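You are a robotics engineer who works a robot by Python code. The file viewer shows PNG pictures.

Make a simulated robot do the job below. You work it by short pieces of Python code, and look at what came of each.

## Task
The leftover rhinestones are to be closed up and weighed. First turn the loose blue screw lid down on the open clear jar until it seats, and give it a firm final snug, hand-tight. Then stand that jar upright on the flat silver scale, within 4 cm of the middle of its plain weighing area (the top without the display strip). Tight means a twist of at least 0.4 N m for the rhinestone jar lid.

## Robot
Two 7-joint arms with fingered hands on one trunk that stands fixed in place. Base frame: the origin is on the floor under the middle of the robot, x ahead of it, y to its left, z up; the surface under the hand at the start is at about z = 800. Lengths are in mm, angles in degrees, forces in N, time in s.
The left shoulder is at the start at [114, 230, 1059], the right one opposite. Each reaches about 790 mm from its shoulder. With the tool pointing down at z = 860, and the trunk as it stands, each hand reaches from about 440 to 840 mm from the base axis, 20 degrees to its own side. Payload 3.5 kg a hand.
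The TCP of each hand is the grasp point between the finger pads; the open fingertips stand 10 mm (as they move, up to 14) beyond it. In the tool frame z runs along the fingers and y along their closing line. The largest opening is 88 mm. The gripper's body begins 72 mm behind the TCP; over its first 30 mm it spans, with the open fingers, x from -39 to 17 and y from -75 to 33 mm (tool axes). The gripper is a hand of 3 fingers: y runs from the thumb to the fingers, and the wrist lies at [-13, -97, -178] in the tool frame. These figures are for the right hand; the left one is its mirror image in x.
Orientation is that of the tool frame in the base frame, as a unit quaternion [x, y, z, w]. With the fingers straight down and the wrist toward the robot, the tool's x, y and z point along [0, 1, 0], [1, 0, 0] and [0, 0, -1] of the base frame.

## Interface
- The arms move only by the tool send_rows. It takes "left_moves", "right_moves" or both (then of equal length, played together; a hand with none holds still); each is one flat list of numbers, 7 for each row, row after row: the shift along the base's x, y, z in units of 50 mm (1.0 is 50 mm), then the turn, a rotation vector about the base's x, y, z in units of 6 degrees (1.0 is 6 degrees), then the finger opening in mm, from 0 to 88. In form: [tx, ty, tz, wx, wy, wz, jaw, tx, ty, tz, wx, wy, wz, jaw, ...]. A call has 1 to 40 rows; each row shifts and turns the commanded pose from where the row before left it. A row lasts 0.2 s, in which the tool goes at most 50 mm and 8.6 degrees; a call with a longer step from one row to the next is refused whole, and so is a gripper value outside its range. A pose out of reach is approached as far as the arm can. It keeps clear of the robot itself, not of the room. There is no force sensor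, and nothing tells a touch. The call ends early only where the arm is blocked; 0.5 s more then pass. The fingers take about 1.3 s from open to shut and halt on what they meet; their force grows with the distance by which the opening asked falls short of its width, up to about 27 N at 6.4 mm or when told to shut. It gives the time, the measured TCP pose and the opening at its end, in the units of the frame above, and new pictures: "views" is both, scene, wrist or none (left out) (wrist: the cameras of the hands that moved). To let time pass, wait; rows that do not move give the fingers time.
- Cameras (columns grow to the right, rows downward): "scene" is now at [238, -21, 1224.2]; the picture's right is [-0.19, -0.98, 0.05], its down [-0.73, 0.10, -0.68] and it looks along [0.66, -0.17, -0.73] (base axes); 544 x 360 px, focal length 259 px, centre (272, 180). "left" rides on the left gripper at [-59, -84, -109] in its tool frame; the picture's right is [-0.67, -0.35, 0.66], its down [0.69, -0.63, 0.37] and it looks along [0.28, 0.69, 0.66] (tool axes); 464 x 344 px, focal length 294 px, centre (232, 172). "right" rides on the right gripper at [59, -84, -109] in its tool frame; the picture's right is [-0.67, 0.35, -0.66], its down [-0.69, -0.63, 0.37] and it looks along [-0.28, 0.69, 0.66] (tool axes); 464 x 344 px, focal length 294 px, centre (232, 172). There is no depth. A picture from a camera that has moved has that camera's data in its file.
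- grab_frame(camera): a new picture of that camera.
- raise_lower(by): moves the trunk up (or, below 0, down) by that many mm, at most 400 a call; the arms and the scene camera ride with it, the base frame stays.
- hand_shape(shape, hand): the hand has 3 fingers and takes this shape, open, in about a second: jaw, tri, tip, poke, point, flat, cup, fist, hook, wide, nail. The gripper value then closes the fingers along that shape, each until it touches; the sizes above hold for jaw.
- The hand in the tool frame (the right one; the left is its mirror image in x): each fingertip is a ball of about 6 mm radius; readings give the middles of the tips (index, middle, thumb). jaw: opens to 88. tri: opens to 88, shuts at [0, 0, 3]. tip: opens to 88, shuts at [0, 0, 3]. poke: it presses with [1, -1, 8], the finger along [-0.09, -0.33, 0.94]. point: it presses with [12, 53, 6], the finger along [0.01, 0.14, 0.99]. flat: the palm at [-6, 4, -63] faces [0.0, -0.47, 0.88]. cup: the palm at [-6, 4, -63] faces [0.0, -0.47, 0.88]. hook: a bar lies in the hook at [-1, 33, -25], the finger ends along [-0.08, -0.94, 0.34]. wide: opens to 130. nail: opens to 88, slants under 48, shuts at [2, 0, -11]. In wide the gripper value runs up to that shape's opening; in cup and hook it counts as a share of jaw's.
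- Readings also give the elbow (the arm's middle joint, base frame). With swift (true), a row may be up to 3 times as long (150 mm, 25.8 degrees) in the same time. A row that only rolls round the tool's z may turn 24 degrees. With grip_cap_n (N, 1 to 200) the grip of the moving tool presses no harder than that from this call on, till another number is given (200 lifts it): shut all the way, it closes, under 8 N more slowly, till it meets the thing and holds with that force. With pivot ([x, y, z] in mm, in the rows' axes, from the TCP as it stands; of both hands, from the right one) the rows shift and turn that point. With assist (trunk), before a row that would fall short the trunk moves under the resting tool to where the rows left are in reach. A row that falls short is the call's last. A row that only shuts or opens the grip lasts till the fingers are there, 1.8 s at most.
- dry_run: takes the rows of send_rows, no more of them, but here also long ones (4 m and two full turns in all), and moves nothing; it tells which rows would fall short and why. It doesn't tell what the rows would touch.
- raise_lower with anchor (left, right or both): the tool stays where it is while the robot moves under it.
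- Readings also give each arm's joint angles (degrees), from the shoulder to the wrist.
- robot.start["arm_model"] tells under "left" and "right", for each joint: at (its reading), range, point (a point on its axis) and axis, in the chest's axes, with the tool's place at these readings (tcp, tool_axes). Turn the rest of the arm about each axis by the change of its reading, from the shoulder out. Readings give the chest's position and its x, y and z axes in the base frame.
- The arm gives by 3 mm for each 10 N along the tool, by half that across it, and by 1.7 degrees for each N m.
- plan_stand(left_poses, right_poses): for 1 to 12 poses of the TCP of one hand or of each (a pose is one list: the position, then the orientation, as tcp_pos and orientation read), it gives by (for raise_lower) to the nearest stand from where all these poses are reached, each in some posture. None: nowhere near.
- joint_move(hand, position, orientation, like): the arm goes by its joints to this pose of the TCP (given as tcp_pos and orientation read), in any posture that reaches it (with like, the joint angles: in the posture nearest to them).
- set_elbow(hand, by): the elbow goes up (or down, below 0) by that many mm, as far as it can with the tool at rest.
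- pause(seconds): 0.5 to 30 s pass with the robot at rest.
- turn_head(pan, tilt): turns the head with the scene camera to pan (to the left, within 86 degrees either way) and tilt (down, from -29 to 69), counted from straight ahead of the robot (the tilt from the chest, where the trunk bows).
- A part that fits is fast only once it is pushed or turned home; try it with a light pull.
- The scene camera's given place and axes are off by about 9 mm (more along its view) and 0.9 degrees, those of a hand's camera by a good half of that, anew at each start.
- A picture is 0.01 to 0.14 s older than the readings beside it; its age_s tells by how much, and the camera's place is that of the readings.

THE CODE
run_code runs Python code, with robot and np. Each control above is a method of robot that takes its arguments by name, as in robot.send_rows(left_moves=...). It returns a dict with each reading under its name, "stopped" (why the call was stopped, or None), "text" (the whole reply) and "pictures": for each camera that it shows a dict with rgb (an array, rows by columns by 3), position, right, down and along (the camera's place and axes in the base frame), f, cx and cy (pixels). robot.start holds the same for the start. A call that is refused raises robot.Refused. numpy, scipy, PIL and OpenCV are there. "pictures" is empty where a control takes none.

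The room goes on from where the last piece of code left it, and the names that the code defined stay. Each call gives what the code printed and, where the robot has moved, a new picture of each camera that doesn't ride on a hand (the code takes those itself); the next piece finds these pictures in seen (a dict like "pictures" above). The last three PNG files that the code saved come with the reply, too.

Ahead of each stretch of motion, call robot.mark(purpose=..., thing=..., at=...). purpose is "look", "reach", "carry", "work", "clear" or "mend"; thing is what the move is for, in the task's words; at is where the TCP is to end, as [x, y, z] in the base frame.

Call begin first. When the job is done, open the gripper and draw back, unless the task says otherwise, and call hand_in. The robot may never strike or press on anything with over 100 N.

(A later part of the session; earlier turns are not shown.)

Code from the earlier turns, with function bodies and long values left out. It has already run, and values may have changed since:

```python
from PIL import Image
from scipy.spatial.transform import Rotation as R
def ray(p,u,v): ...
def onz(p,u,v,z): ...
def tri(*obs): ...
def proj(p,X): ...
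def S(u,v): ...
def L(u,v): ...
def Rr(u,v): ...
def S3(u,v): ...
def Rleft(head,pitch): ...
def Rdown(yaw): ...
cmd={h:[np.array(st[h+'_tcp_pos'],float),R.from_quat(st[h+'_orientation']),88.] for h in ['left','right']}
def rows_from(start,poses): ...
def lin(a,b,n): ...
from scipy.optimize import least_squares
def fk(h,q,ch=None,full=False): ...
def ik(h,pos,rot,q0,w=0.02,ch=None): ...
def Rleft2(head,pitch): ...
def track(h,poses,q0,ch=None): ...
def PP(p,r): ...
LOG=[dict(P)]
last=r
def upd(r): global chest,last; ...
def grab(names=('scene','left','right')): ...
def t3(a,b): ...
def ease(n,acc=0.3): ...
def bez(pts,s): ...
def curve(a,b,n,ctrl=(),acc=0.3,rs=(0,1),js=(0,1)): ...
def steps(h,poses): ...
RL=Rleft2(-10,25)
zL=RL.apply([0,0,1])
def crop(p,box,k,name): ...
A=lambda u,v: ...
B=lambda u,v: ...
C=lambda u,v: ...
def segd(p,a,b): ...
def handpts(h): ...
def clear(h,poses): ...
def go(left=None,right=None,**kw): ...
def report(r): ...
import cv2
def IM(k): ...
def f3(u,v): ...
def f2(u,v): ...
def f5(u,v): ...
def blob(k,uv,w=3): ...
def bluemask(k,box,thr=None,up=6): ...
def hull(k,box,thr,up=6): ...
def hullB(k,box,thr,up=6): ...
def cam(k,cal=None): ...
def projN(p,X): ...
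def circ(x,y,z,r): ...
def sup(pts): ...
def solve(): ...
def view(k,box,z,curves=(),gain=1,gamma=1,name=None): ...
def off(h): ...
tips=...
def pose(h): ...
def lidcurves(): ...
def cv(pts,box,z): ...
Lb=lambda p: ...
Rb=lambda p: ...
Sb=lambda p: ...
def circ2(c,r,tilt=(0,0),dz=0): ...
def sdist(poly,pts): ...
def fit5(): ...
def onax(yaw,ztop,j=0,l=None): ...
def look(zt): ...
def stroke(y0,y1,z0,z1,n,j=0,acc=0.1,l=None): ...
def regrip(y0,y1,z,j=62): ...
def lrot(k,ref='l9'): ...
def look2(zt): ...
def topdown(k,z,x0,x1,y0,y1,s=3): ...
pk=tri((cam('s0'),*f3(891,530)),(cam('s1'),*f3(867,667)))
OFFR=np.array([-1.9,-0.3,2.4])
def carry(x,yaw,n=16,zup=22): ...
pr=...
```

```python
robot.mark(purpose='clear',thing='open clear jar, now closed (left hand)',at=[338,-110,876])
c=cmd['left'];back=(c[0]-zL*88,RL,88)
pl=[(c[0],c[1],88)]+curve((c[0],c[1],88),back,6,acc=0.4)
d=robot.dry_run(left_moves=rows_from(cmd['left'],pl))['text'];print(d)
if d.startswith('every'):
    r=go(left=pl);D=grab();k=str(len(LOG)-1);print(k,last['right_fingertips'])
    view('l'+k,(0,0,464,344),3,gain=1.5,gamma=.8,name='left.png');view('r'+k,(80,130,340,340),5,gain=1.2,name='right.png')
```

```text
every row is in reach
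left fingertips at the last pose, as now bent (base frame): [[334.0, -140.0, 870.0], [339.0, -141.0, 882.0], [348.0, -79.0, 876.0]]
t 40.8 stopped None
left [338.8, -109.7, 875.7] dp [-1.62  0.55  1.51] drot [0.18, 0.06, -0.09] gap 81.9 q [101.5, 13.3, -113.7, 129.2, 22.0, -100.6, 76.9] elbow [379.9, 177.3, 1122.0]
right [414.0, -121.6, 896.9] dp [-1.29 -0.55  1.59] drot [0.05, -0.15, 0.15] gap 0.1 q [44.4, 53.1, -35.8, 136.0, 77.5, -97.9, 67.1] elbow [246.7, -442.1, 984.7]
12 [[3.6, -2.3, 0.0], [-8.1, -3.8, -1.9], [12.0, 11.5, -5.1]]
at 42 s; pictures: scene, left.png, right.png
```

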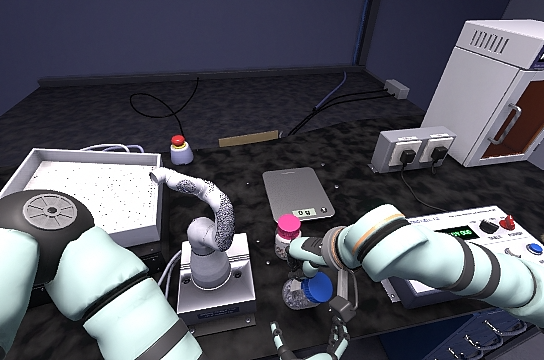

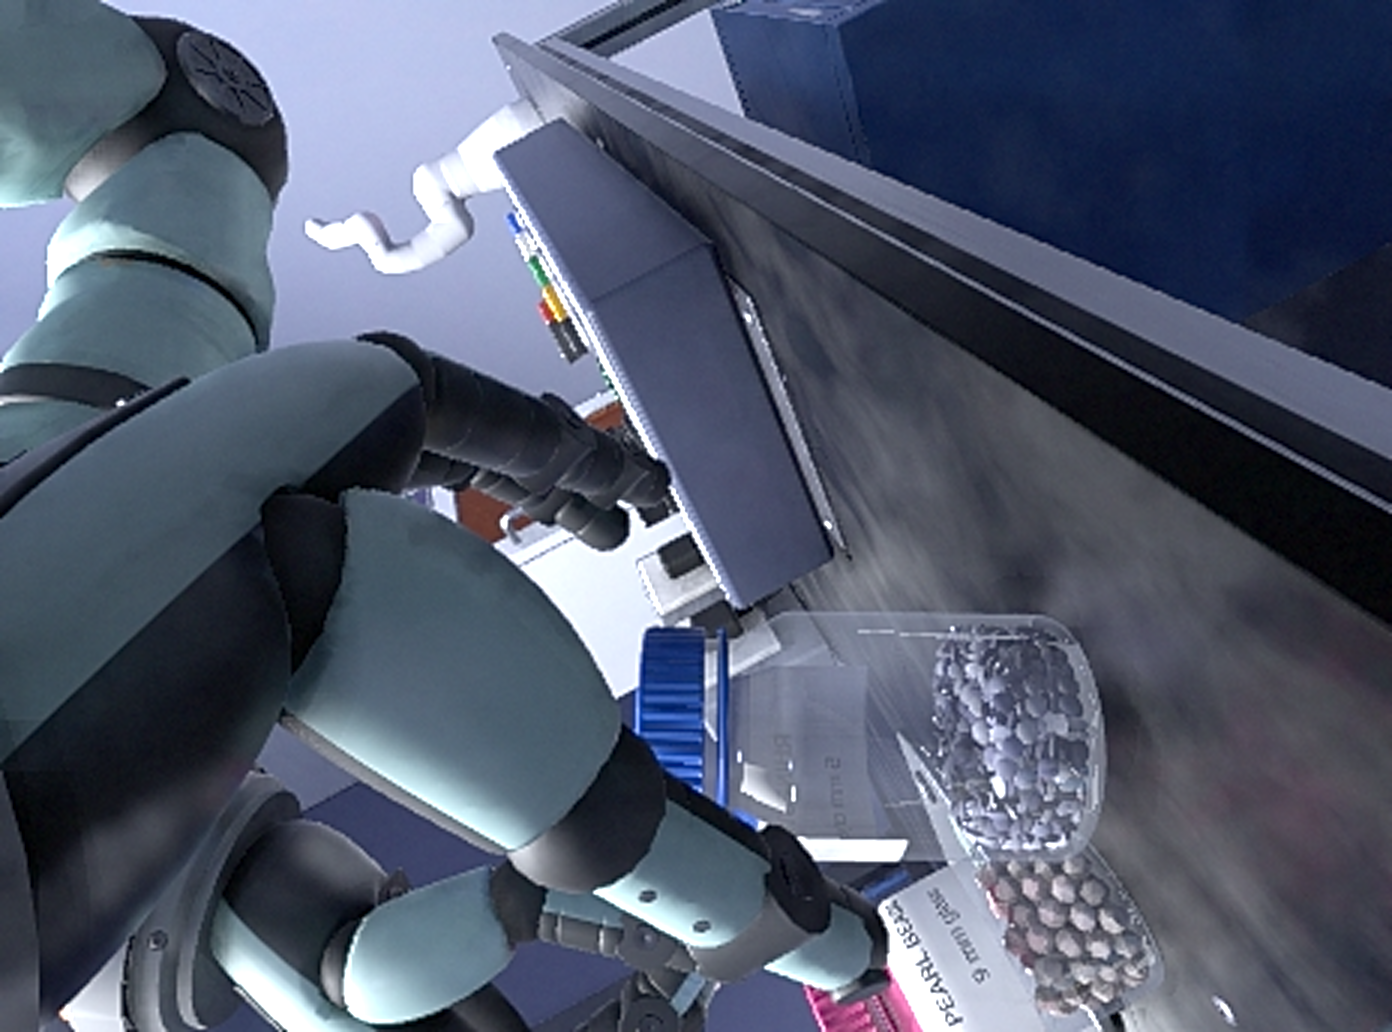

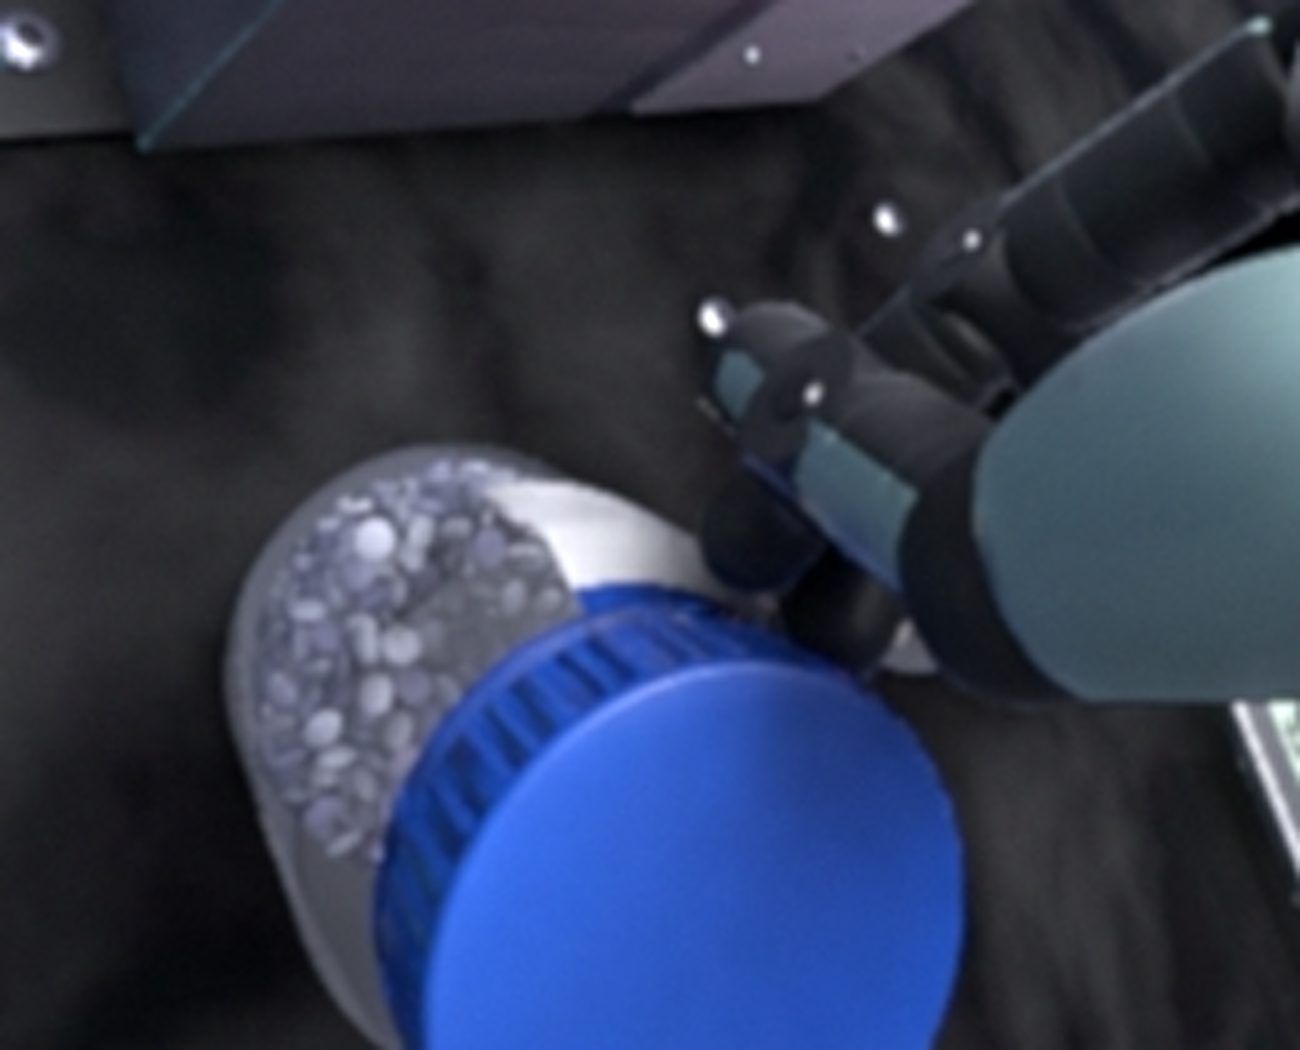

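```python
D=grab();k=str(len(LOG)-1);print(k)
for c in 'slr': print(c,np.abs(cv2.GaussianBlur(IM(c+k)['rgb'],(5,5),0).astype(int)-cv2.GaussianBlur(IM(c+'12')['rgb'],(5,5),0)).max())
view('s'+k,(255,225,375,360),8,gain=1.3,gamma=.8,name='s.png');view('r'+k,(0,0,464,344),3,tips('right'),gain=1.5,gamma=.8,name='right.png');view('l'+k,(150,180,390,344),6,tips('right'),gain=1.5,gamma=.8,name='left.png');
```

```text
13
s 39
l 64
r 24
at 44 s; pictures: s.png, right.png, left.png
```

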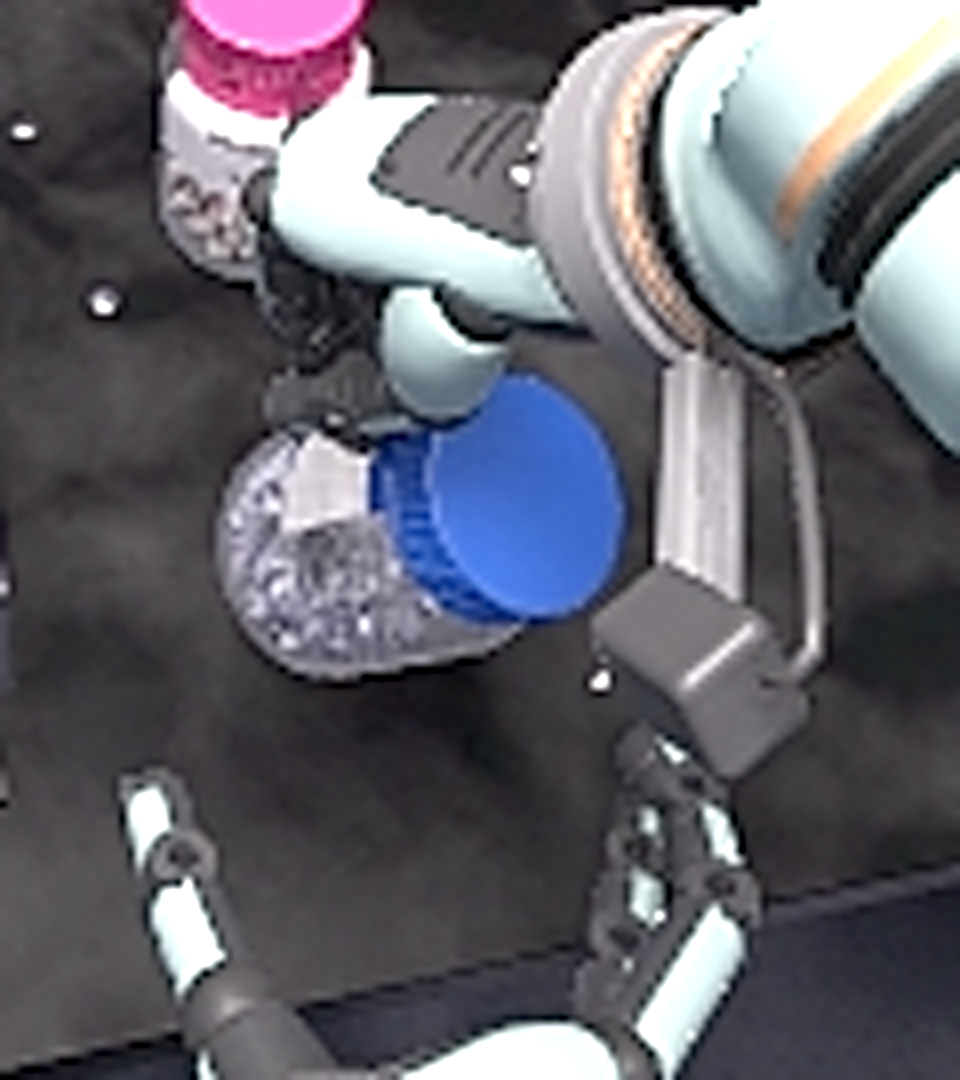

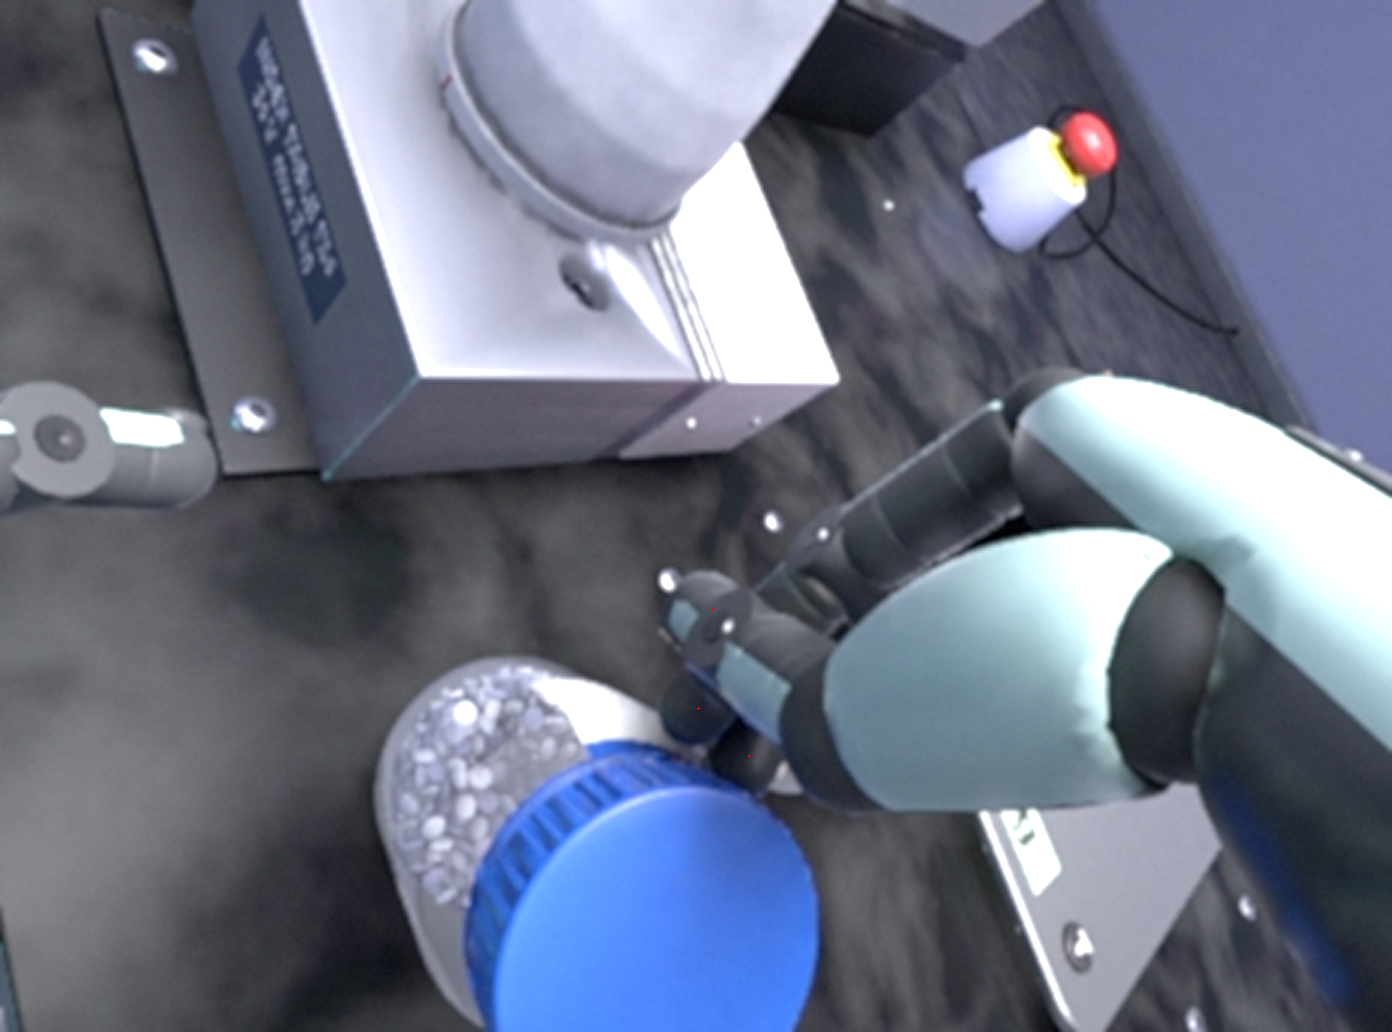

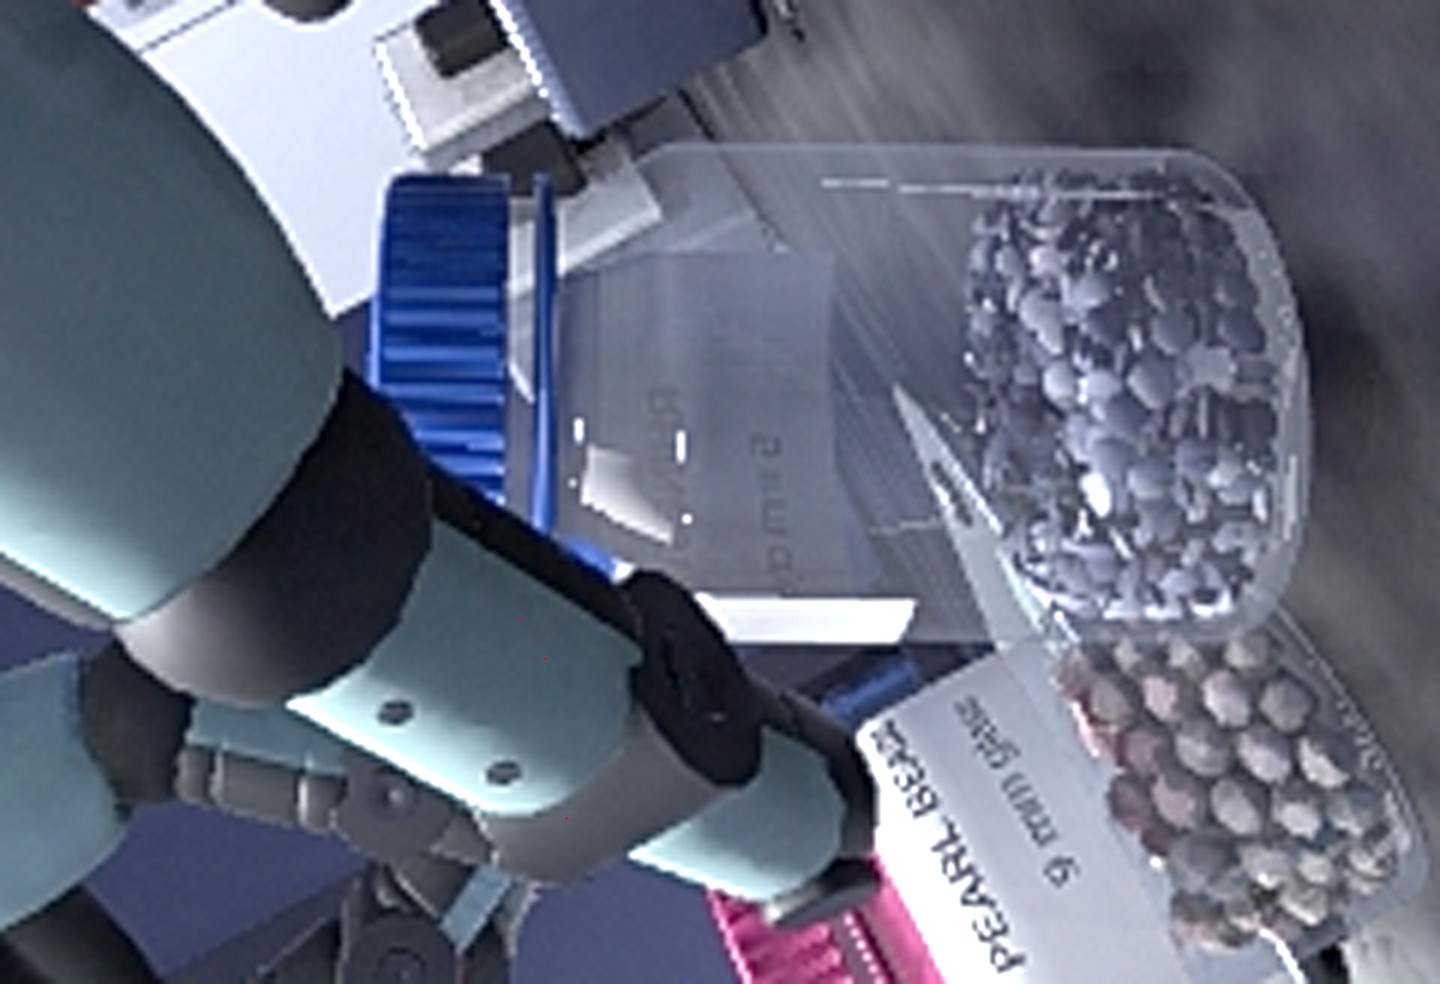

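```python
Lb=lambda p:cv(p,(150,180),6);Rb=lambda p:cv(p,(0,0),3);Sb=lambda p:cv(p,(255,225),8)
O2=[('r13','lidtop',Rb([(497,980),(510,920),(550,860),(610,812),(680,788),(740,792),(790,828),(815,885),(818,945),(803,1000)])),
('s13','lidtop',Sb([(527,373),(575,398),(612,450),(625,510),(612,570),(575,608),(530,615),(480,590),(443,535),(432,470)])),
('l13','lidtop',Lb([(388,185),(378,260),(370,350)])),
('l13','lidbot',Lb([(507,180),(505,300),(505,400),(505,480)])),
('l13','side',Lb([(700,147),(900,148),(1150,150),(800,642),(1000,642),(1180,642)])),
('r13','side',Rb([(388,850),(410,920),(440,985),(580,675),(640,703)])),
('s13','side',Sb([(360,678),(420,670),(480,652)]))]
def jarfit(O):
    def f(x,v=False):
        c=x[:3];tl=x[3:5];res=[];ax=R.from_rotvec(np.radians([tl[0],tl[1],0])).apply([0,0,1])
        for k,n,pts in O:
            p=cam(k)
            if n=='side':
                e=[]
                for u in pts:
                    o,d=ray(p,*u);nn=np.cross(d,ax);nn/=np.linalg.norm(nn);e.append((abs((o-c)@nn)-30)*1.5)
                e=np.array(e)
            else: e=sdist(projN(p,circ2(c,24.5 if n=='lidtop' else 25,tl,0 if n=='lidtop' else -14.8)),pts)
            res.append(e)
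            if v: print(k,n,e.mean().round(2),e.std().round(2))
        return np.concatenate(res)
    s=least_squares(f,[400,-160,903,25,-10],loss='soft_l1');f(s.x,True);x=s.x
    ax=R.from_rotvec(np.radians([x[3],x[4],0])).apply([0,0,1]);print('lid top',x[:3],'axis',ax,'tilt',np.degrees(np.arccos(ax[2])),'base',x[:3]-101.5*ax);return x[:3],ax
c,ax=jarfit(O2)
p,rq=pose('right');T=p+rq.apply(last['right_fingertips']);print(T)
for t in T:
    d=t-c;h=d@ax;print('along',h.round(1),'radial',np.linalg.norm(d-h*ax).round(1),(d-h*ax)/np.linalg.norm(d-h*ax))
D=grab();k=str(len(LOG)-1)
for cc,box in [('r',(120,210,280,344)),('l',(205,200,370,290))]:
    for k0 in ('12','13'):
        a=cv2.cvtColor(IM(cc+k0)['rgb'],cv2.COLOR_RGB2GRAY);b=cv2.cvtColor(IM(cc+k)['rgb'],cv2.COLOR_RGB2GRAY);m=np.zeros_like(a);m[box[1]:box[3],box[0]:box[2]]=255
        pp=cv2.goodFeaturesToTrack(a,30,0.05,4,mask=m);q,_,_=cv2.calcOpticalFlowPyrLK(a,b,pp,None,winSize=(11,11));print(cc,k0,np.median((q-pp)[:,0],0))
```

```text
r13 lidtop -0.17 0.85
s13 lidtop -0.03 0.57
l13 lidtop -0.13 0.29
l13 lidbot 0.24 0.24
l13 side -1.31 1.32
r13 side -0.56 0.9
s13 side -0.87 1.28
lid top [ 386.85 -151.07  898.95] axis [-0.38 -0.31  0.87] tilt 29.34903568456736 base [ 425.05 -119.2   810.47]
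[[ 410.02 -120.05  896.89]
 [ 415.71 -130.38  898.8 ]
 [ 416.19 -105.13  902.02]]
along -20.3 radial 33.1 [0.47 0.75 0.47]
along -17.5 radial 30.9 [0.72 0.49 0.49]
along -22.8 radial 49.6 [0.42 0.78 0.46]
r 12 [-0.02  0.04]
r 13 [0.04 0.01]
l 12 [-0.1  -0.02]
l 13 [-0.    0.02]
at 46 s; pictures: none, as the robot has not moved
```

```python
u=np.array([0.775,0.632,0]);c0=cmd['right'][0].copy();Rc=cmd['right'][1]
def arc(a):
    a0=np.radians(5.3);a=a0+np.radians(a)
    return c0+u*99.9*(np.sin(a)-np.sin(a0))+np.array([0,0,0.8*99.9*(np.cos(a)-np.cos(a0))])
pr=[(arc(32.5*s),Rc,0) for s in ease(14,0.25)]
print(pr[-1][0],steps('right',pr),clear('right',pr))
d=robot.dry_run(right_moves=rows_from(cmd['right'],pr))['text'];print(d)
if d.startswith('every'):
    robot.mark(purpose='mend',thing='closed clear jar, leaning on the fingers',at=[455,-88,880])
    r=go(right=pr);D=grab();k=str(len(LOG)-1);print(k,last['right_fingertips'])
    view('s'+k,(255,225,375,360),8,gain=1.3,gamma=.8,name='s.png');view('r'+k,(0,0,464,344),3,gain=1.5,gamma=.8,name='right.png');view('l'+k,(150,180,400,344),6,gain=1.5,gamma=.8,name='left.png');
```

```text
[455.59 -88.19 878.88] (np.float64(5.0), np.float64(0.0)) [63, 61, 58, 54, 50, 46, 43, 39, 36, 33, 31, 29, 27, 27]
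every row is in reach
right fingertips at the last pose, as now bent (base frame): [[450.0, -86.0, 880.0], [456.0, -97.0, 882.0], [456.0, -72.0, 885.0]]
t 51.6 stopped None
left [338.7, -109.4, 875.5] dp [-1.72  0.85  1.31] drot [0.18, 0.06, -0.09] gap 81.9 q [101.4, 13.3, -113.7, 129.2, 22.0, -100.6, 76.9] elbow [379.9, 177.3, 1122.0]
right [453.7, -88.5, 882.1] dp [-1.89 -0.31  3.22] drot [0.05, -0.15, 0.15] gap 0.1 q [48.9, 45.1, -40.1, 125.2, 73.1, -96.4, 63.6] elbow [274.3, -405.2, 970.2]
15 [[3.6, -2.3, 0.0], [-8.1, -3.8, -1.9], [12.0, 11.5, -5.1]]
at 52 s; pictures: scene, s.png, right.png, left.png
```

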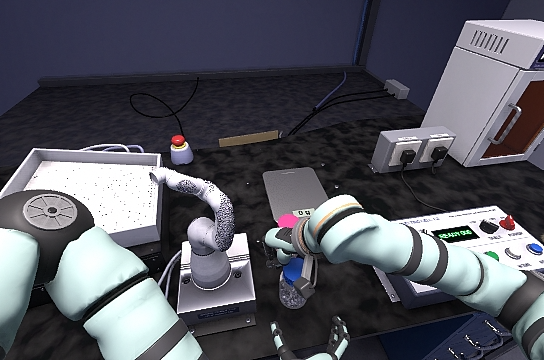

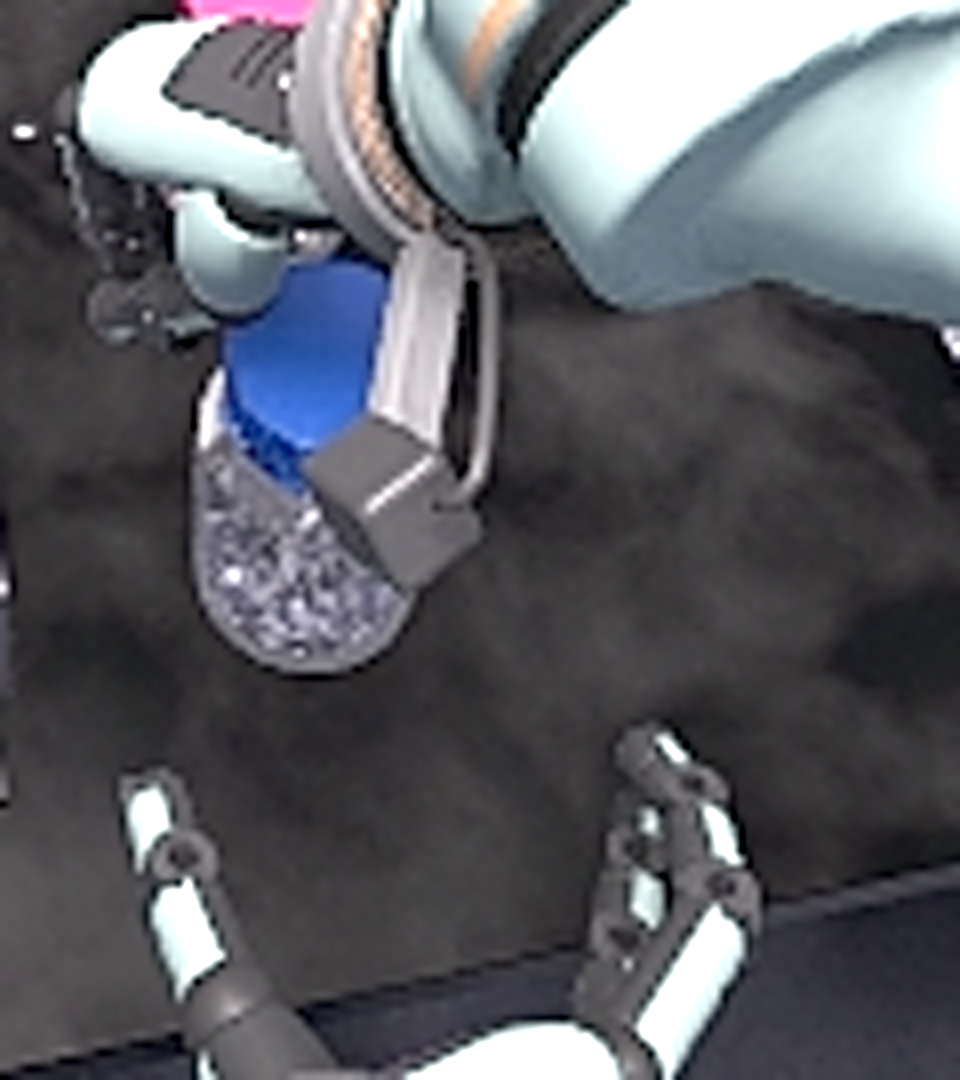

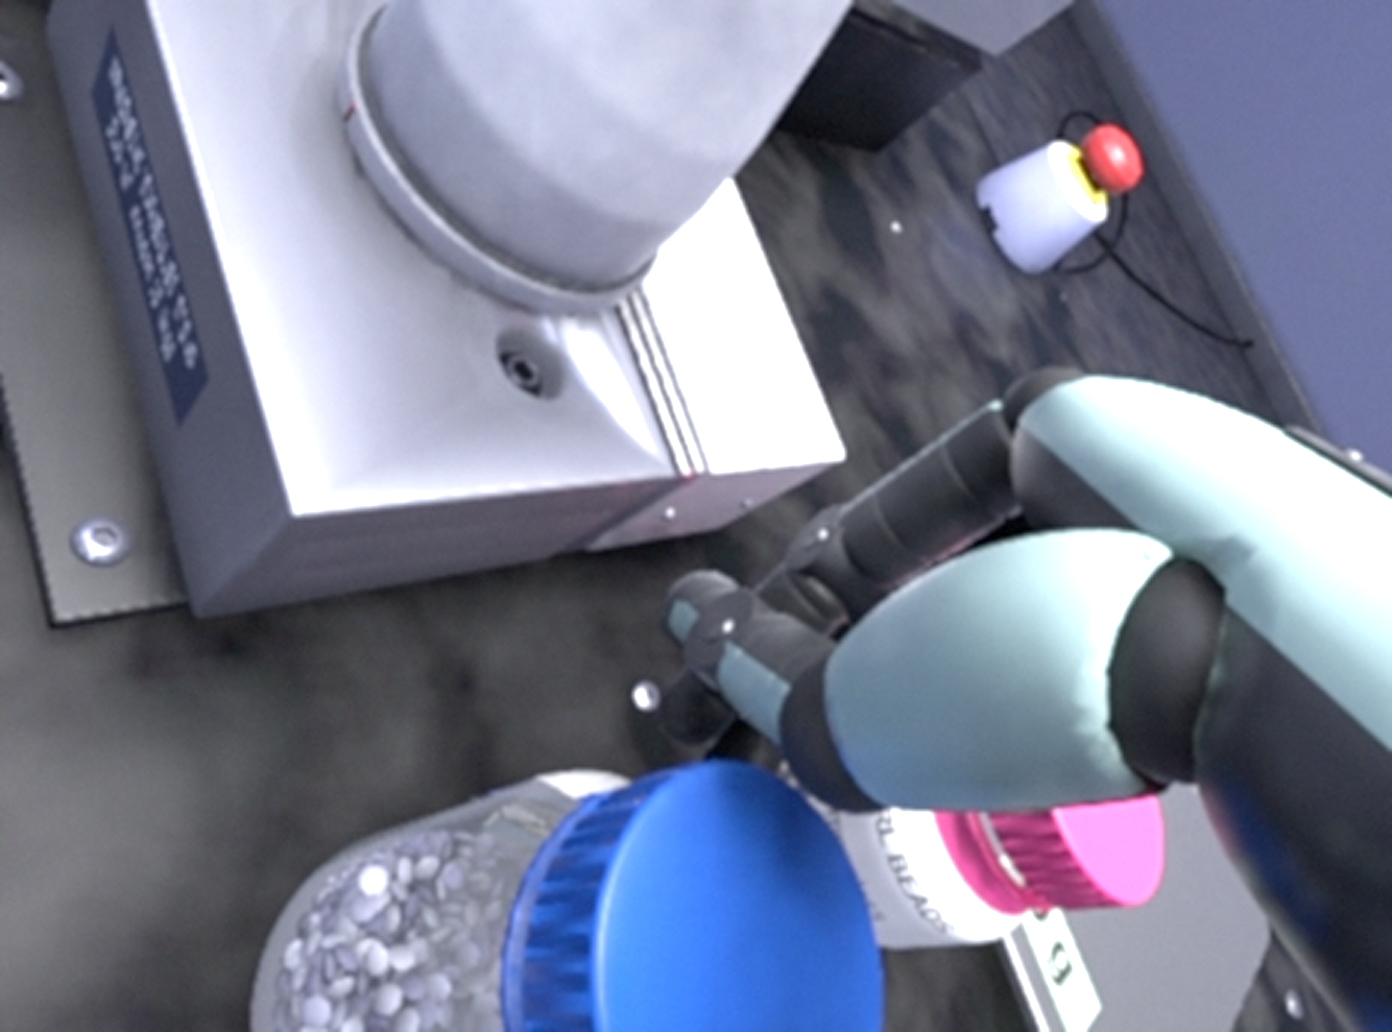

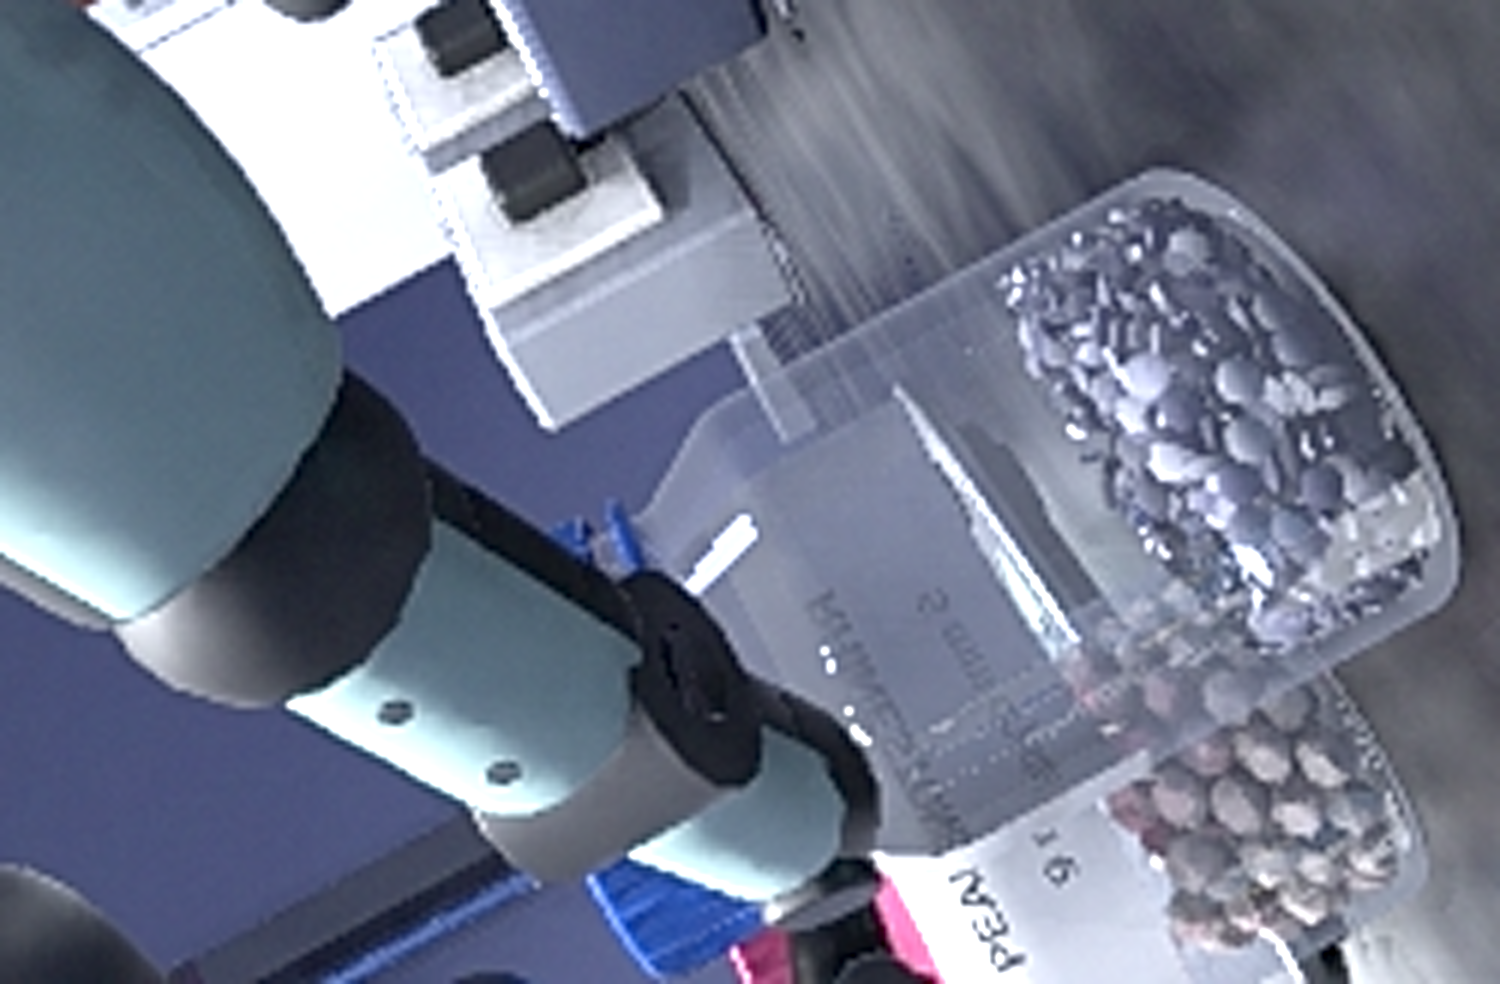

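```python
O3=[('r15','lidtop',Rb([(592,970),(600,885),(630,818),(675,775),(725,761),(780,778),(825,820),(860,885),(881,975)])),
('s15','lidtop',Sb([(330,256),(385,272),(224,350),(240,405),(280,440),(305,447)])),
('l15','lidtop',Lb([(588,880),(615,925),(650,972)])),
('l15','side',Lb([(790,355),(950,272),(1120,182),(1000,832),(1300,682),(1420,622)])),
('r15','side',Rb([(380,838),(450,808),(520,783)]))]
c,ax=jarfit(O3)
p,rq=pose('right');T=p+rq.apply(last['right_fingertips'])
for t in T:
    d=t-c;h=d@ax;print('along',h.round(1),'radial',np.linalg.norm(d-h*ax).round(1))
def intool(k,X):
    # point seen by the right camera, in the tool frame by the camera's nominal mount
    c_=IM(k);M=np.c_[c_['right'],c_['down'],c_['along']]
    return np.array([59.3,-84.2,-109.2])+M0right@(M.T@(np.array(X)-c_['position']))
print('lid in tool now',intool('r15',c),'first grasp',intool('r4',[437.2,-231.1,814.3]))
```

```text
r15 lidtop -0.65 0.73
s15 lidtop 0.48 0.52
l15 lidtop -2.01 0.47
l15 side -0.79 0.79
r15 side -1.89 1.11
lid top [ 425.88 -118.88  900.88] axis [-0.03 -0.01  1.  ] tilt 1.6181587252919736 base [ 428.67 -118.22  799.42]
along -19.6 radial 39.4
along -17.8 radial 36.1
along -14.8 radial 55.3
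lid in tool now [ -8.29 -40.01 -19.9 ] first grasp [-4.36  0.28 -1.74]
at 52 s; pictures: none, as the robot has not moved
```

```python
JC=np.array([426.5,-118.6,900.9])
Rg=Rdown(30)
hov=(np.array([JC[0],JC[1],921.])-Rg.apply([-1.2,0.5,0])-OFFR,Rg,70)
c0=cmd['right'][0]
pr=curve(cmd['right'],hov,9,ctrl=[c0+[2,2,48],c0+[-4,-4,52]],acc=0.3,js=(0.42,0.75))
for q in pr: print(q[0]+OFFR,round(q[2]))
print(clear('right',pr))
d=robot.dry_run(right_moves=rows_from(cmd['right'],pr))['text'];print(d)
if d.startswith('every'):
    robot.mark(purpose='mend',thing='closed clear jar: grip its lid anew',at=[426,-118,921])
    r=go(right=pr);D=grab();k=str(len(LOG)-1);print(k,last['right_fingertips'])
    lc=[(circ(*JC,24.5),(255,255,0))]
    view('s'+k,(255,225,375,360),8,lc,gain=1.3,gamma=.8,name='s.png');view('r'+k,(80,130,340,340),5,lc+tips('right'),gain=1.3,name='right.png')
```

```text
[453.82 -88.36 884.59] 0
[454.02 -88.16 892.22] 0
[453.9  -88.28 903.85] 0
[452.71 -89.51 915.34] 2
[448.38 -93.97 924.86] 32
[ 440.55 -102.08  926.75] 63
[ 432.67 -110.29  924.37] 70
[ 427.64 -115.54  922.08] 70
[ 425.47 -117.81  921.  ] 70
[27, 28, 30, 35, 42, 50, 57, 62, 65]
every row is in reach
right fingertips at the last pose, as now bent (base frame): [[422.0, -115.0, 920.0], [427.0, -126.0, 922.0], [429.0, -101.0, 925.0]]
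t 56.8 stopped None
left [338.8, -109.4, 875.4] dp [-1.62  0.85  1.21] drot [0.18, 0.06, -0.09] gap 81.9 q [101.3, 13.2, -113.9, 129.0, 21.7, -100.4, 77.0] elbow [378.9, 175.6, 1121.9]
right [424.9, -115.6, 919.7] dp [-2.47  1.91  1.1 ] drot [0.24, -0.27, -0.1] gap 72.5 q [49.9, 52.5, -36.7, 135.4, 80.4, -104.1, 77.6] elbow [269.2, -437.0, 1001.5]
16 [[4.6, 40.6, 3.6], [-9.0, 39.8, 3.0], [-0.4, -42.8, 3.1]]
at 58 s; pictures: scene, s.png, right.png
```

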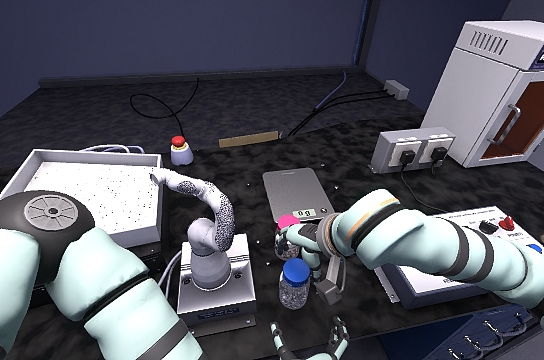

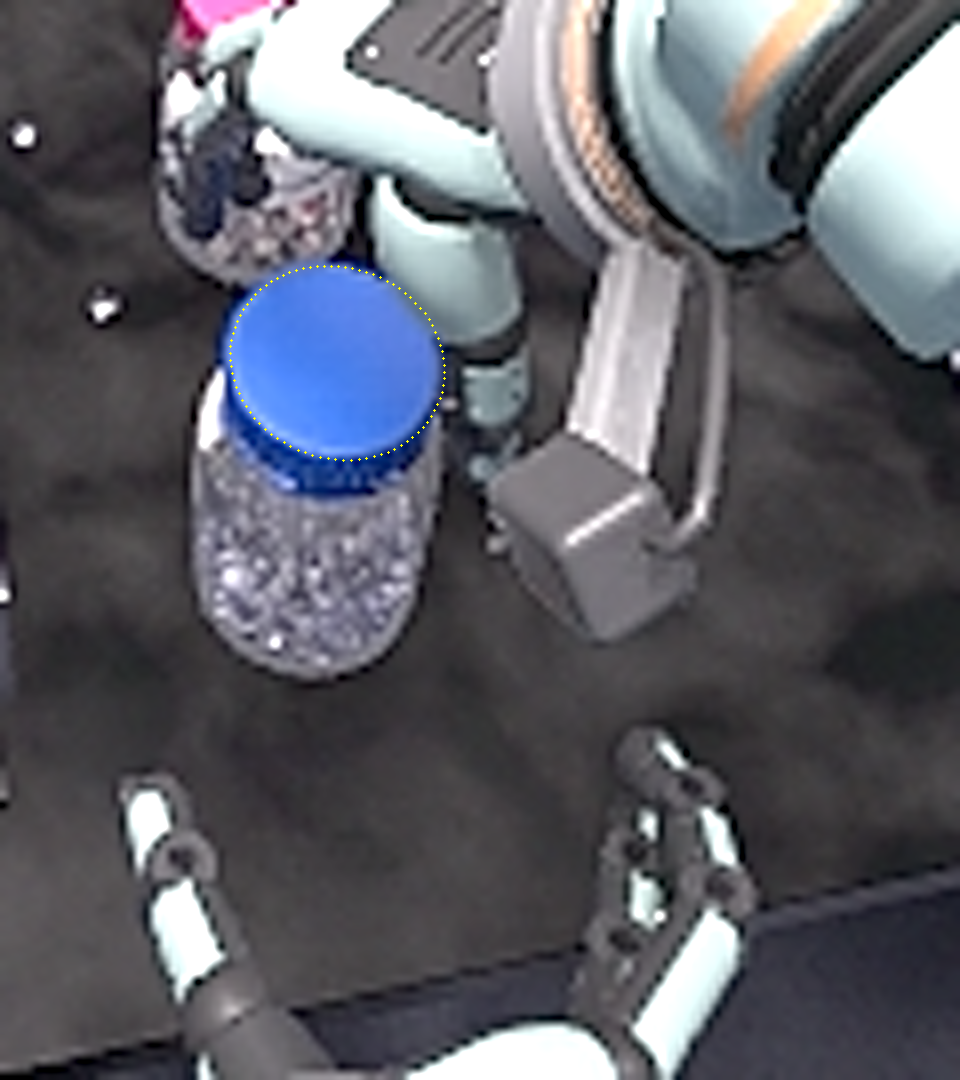

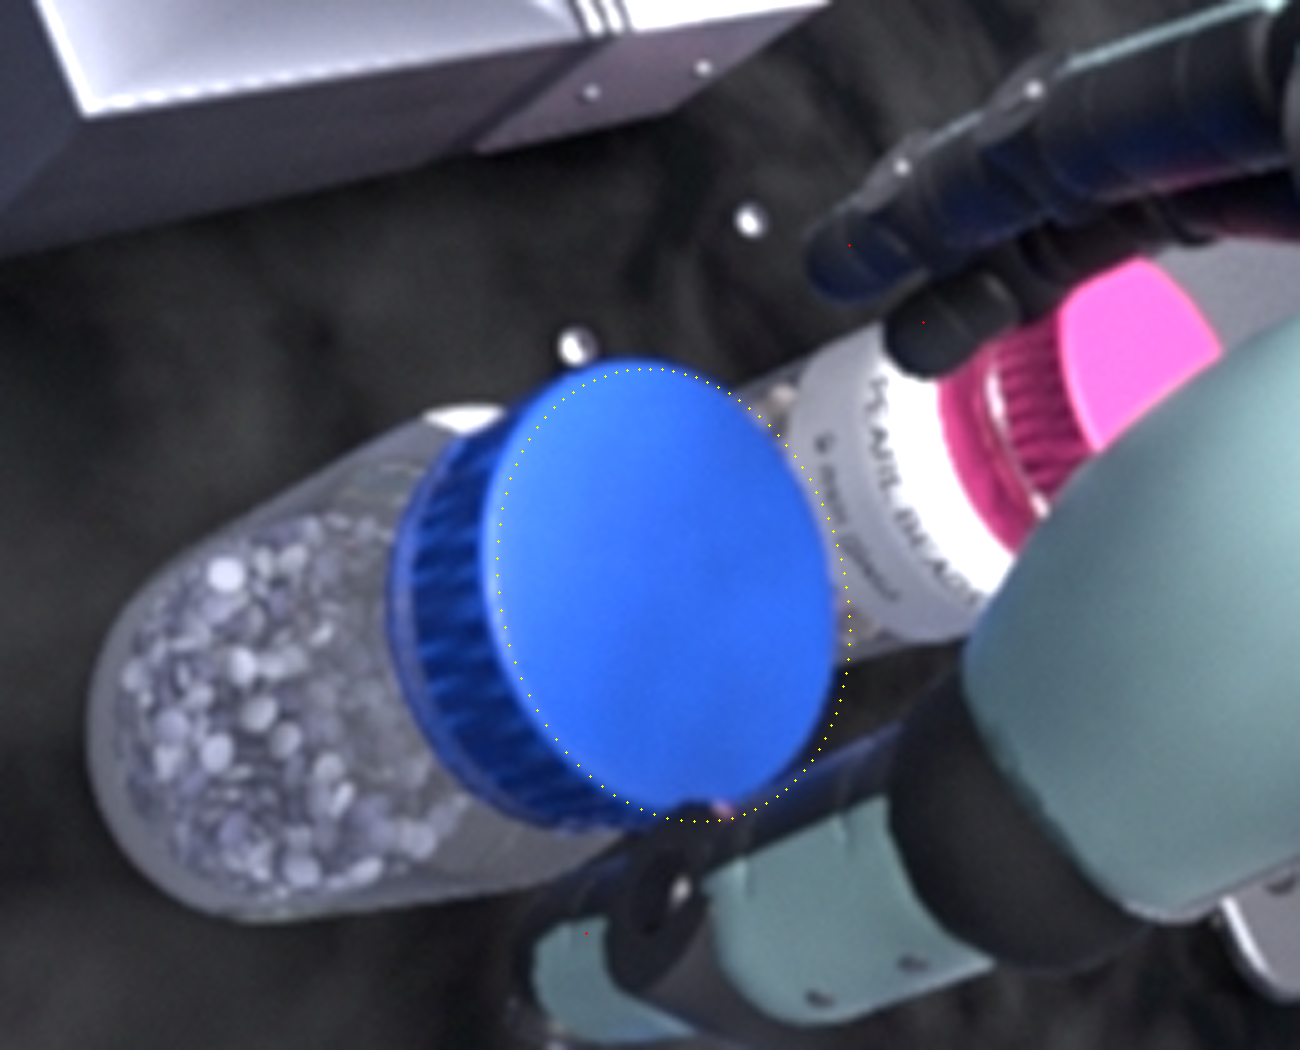

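```python
def lidtool(k,pts):
    p=cam(k);rq=R.from_quat(LOG[int(k[1:])]['state']['right_orientation']);t=np.array(LOG[int(k[1:])]['state']['right_tcp_pos'])
    s=least_squares(lambda x:sdist(projN(p,circ2(x,24.7)),pts),t+[0,0,-5]);print(k,'world',s.x,'tool',intool(k,s.x),'rms',s.fun.std().round(2));return intool(k,s.x)
Rb=lambda p:cv(p,(80,130),5)
t16=lidtool('r16',Rb([(480,555),(490,465),(535,395),(585,366),(635,357),(700,375),(765,425),(810,505),(836,610),(826,700),(790,765),(620,797),(550,735),(500,650)]))
lidtool('r9',Rb([(632,520),(642,430),(690,355),(775,321),(850,345),(935,430),(975,510),(992,605),(650,630),(690,705)]))
lidtool('r11',Rb([(663,540),(672,450),(720,375),(805,339),(880,362),(950,430),(990,520),(1005,600),(680,650),(712,720)]))
```

```text
r16 world [ 426.04 -116.87  899.93] tool [-1.36  1.4  20.11] rms 0.49
r9 world [ 414.01 -121.32  901.17] tool [-5.17  0.83 -1.33] rms 0.21
r11 world [ 417.31 -127.47  899.51] tool [-8.55  1.07 -1.61] rms 0.67
at 58 s; pictures: none, as the robot has not moved
```

```python
g=(cmd['right'][0]+Rg.apply([0,1.0,23.5]),Rg,70)
robot.mark(purpose='mend',thing='closed clear jar: grip its lid anew',at=[426,-116,897])
r=go(right=curve(cmd['right'],g,4,acc=0.4)+[(g[0],Rg,0)],grip_cap_n=14)
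D=grab();k=str(len(LOG)-1);print(k,last['right_fingertips'])
view('s'+k,(255,225,375,360),8,lc,gain=1.3,gamma=.8,name='s.png');view('r'+k,(80,130,340,340),5,tips('right'),gain=1.3,name='right.png');
```

```text
t 61.0 stopped None
left [338.8, -109.5, 875.4] dp [-1.62  0.75  1.21] drot [0.18, 0.06, -0.09] gap 81.9 q [101.3, 13.2, -113.9, 129.0, 21.7, -100.5, 77.0] elbow [375.5, 176.7, 1124.7]
right [426.7, -117.6, 897.7] dp [-1.53 -0.59  2.6 ] drot [0.24, -0.27, -0.0] gap 43.0 q [46.4, 51.2, -37.9, 134.3, 75.1, -101.3, 74.6] elbow [256.7, -434.1, 980.6]
17 [[4.8, 21.3, 4.2], [-9.0, 20.0, 2.7], [0.2, -34.1, 3.0]]
at 62 s; pictures: scene, s.png, right.png
```

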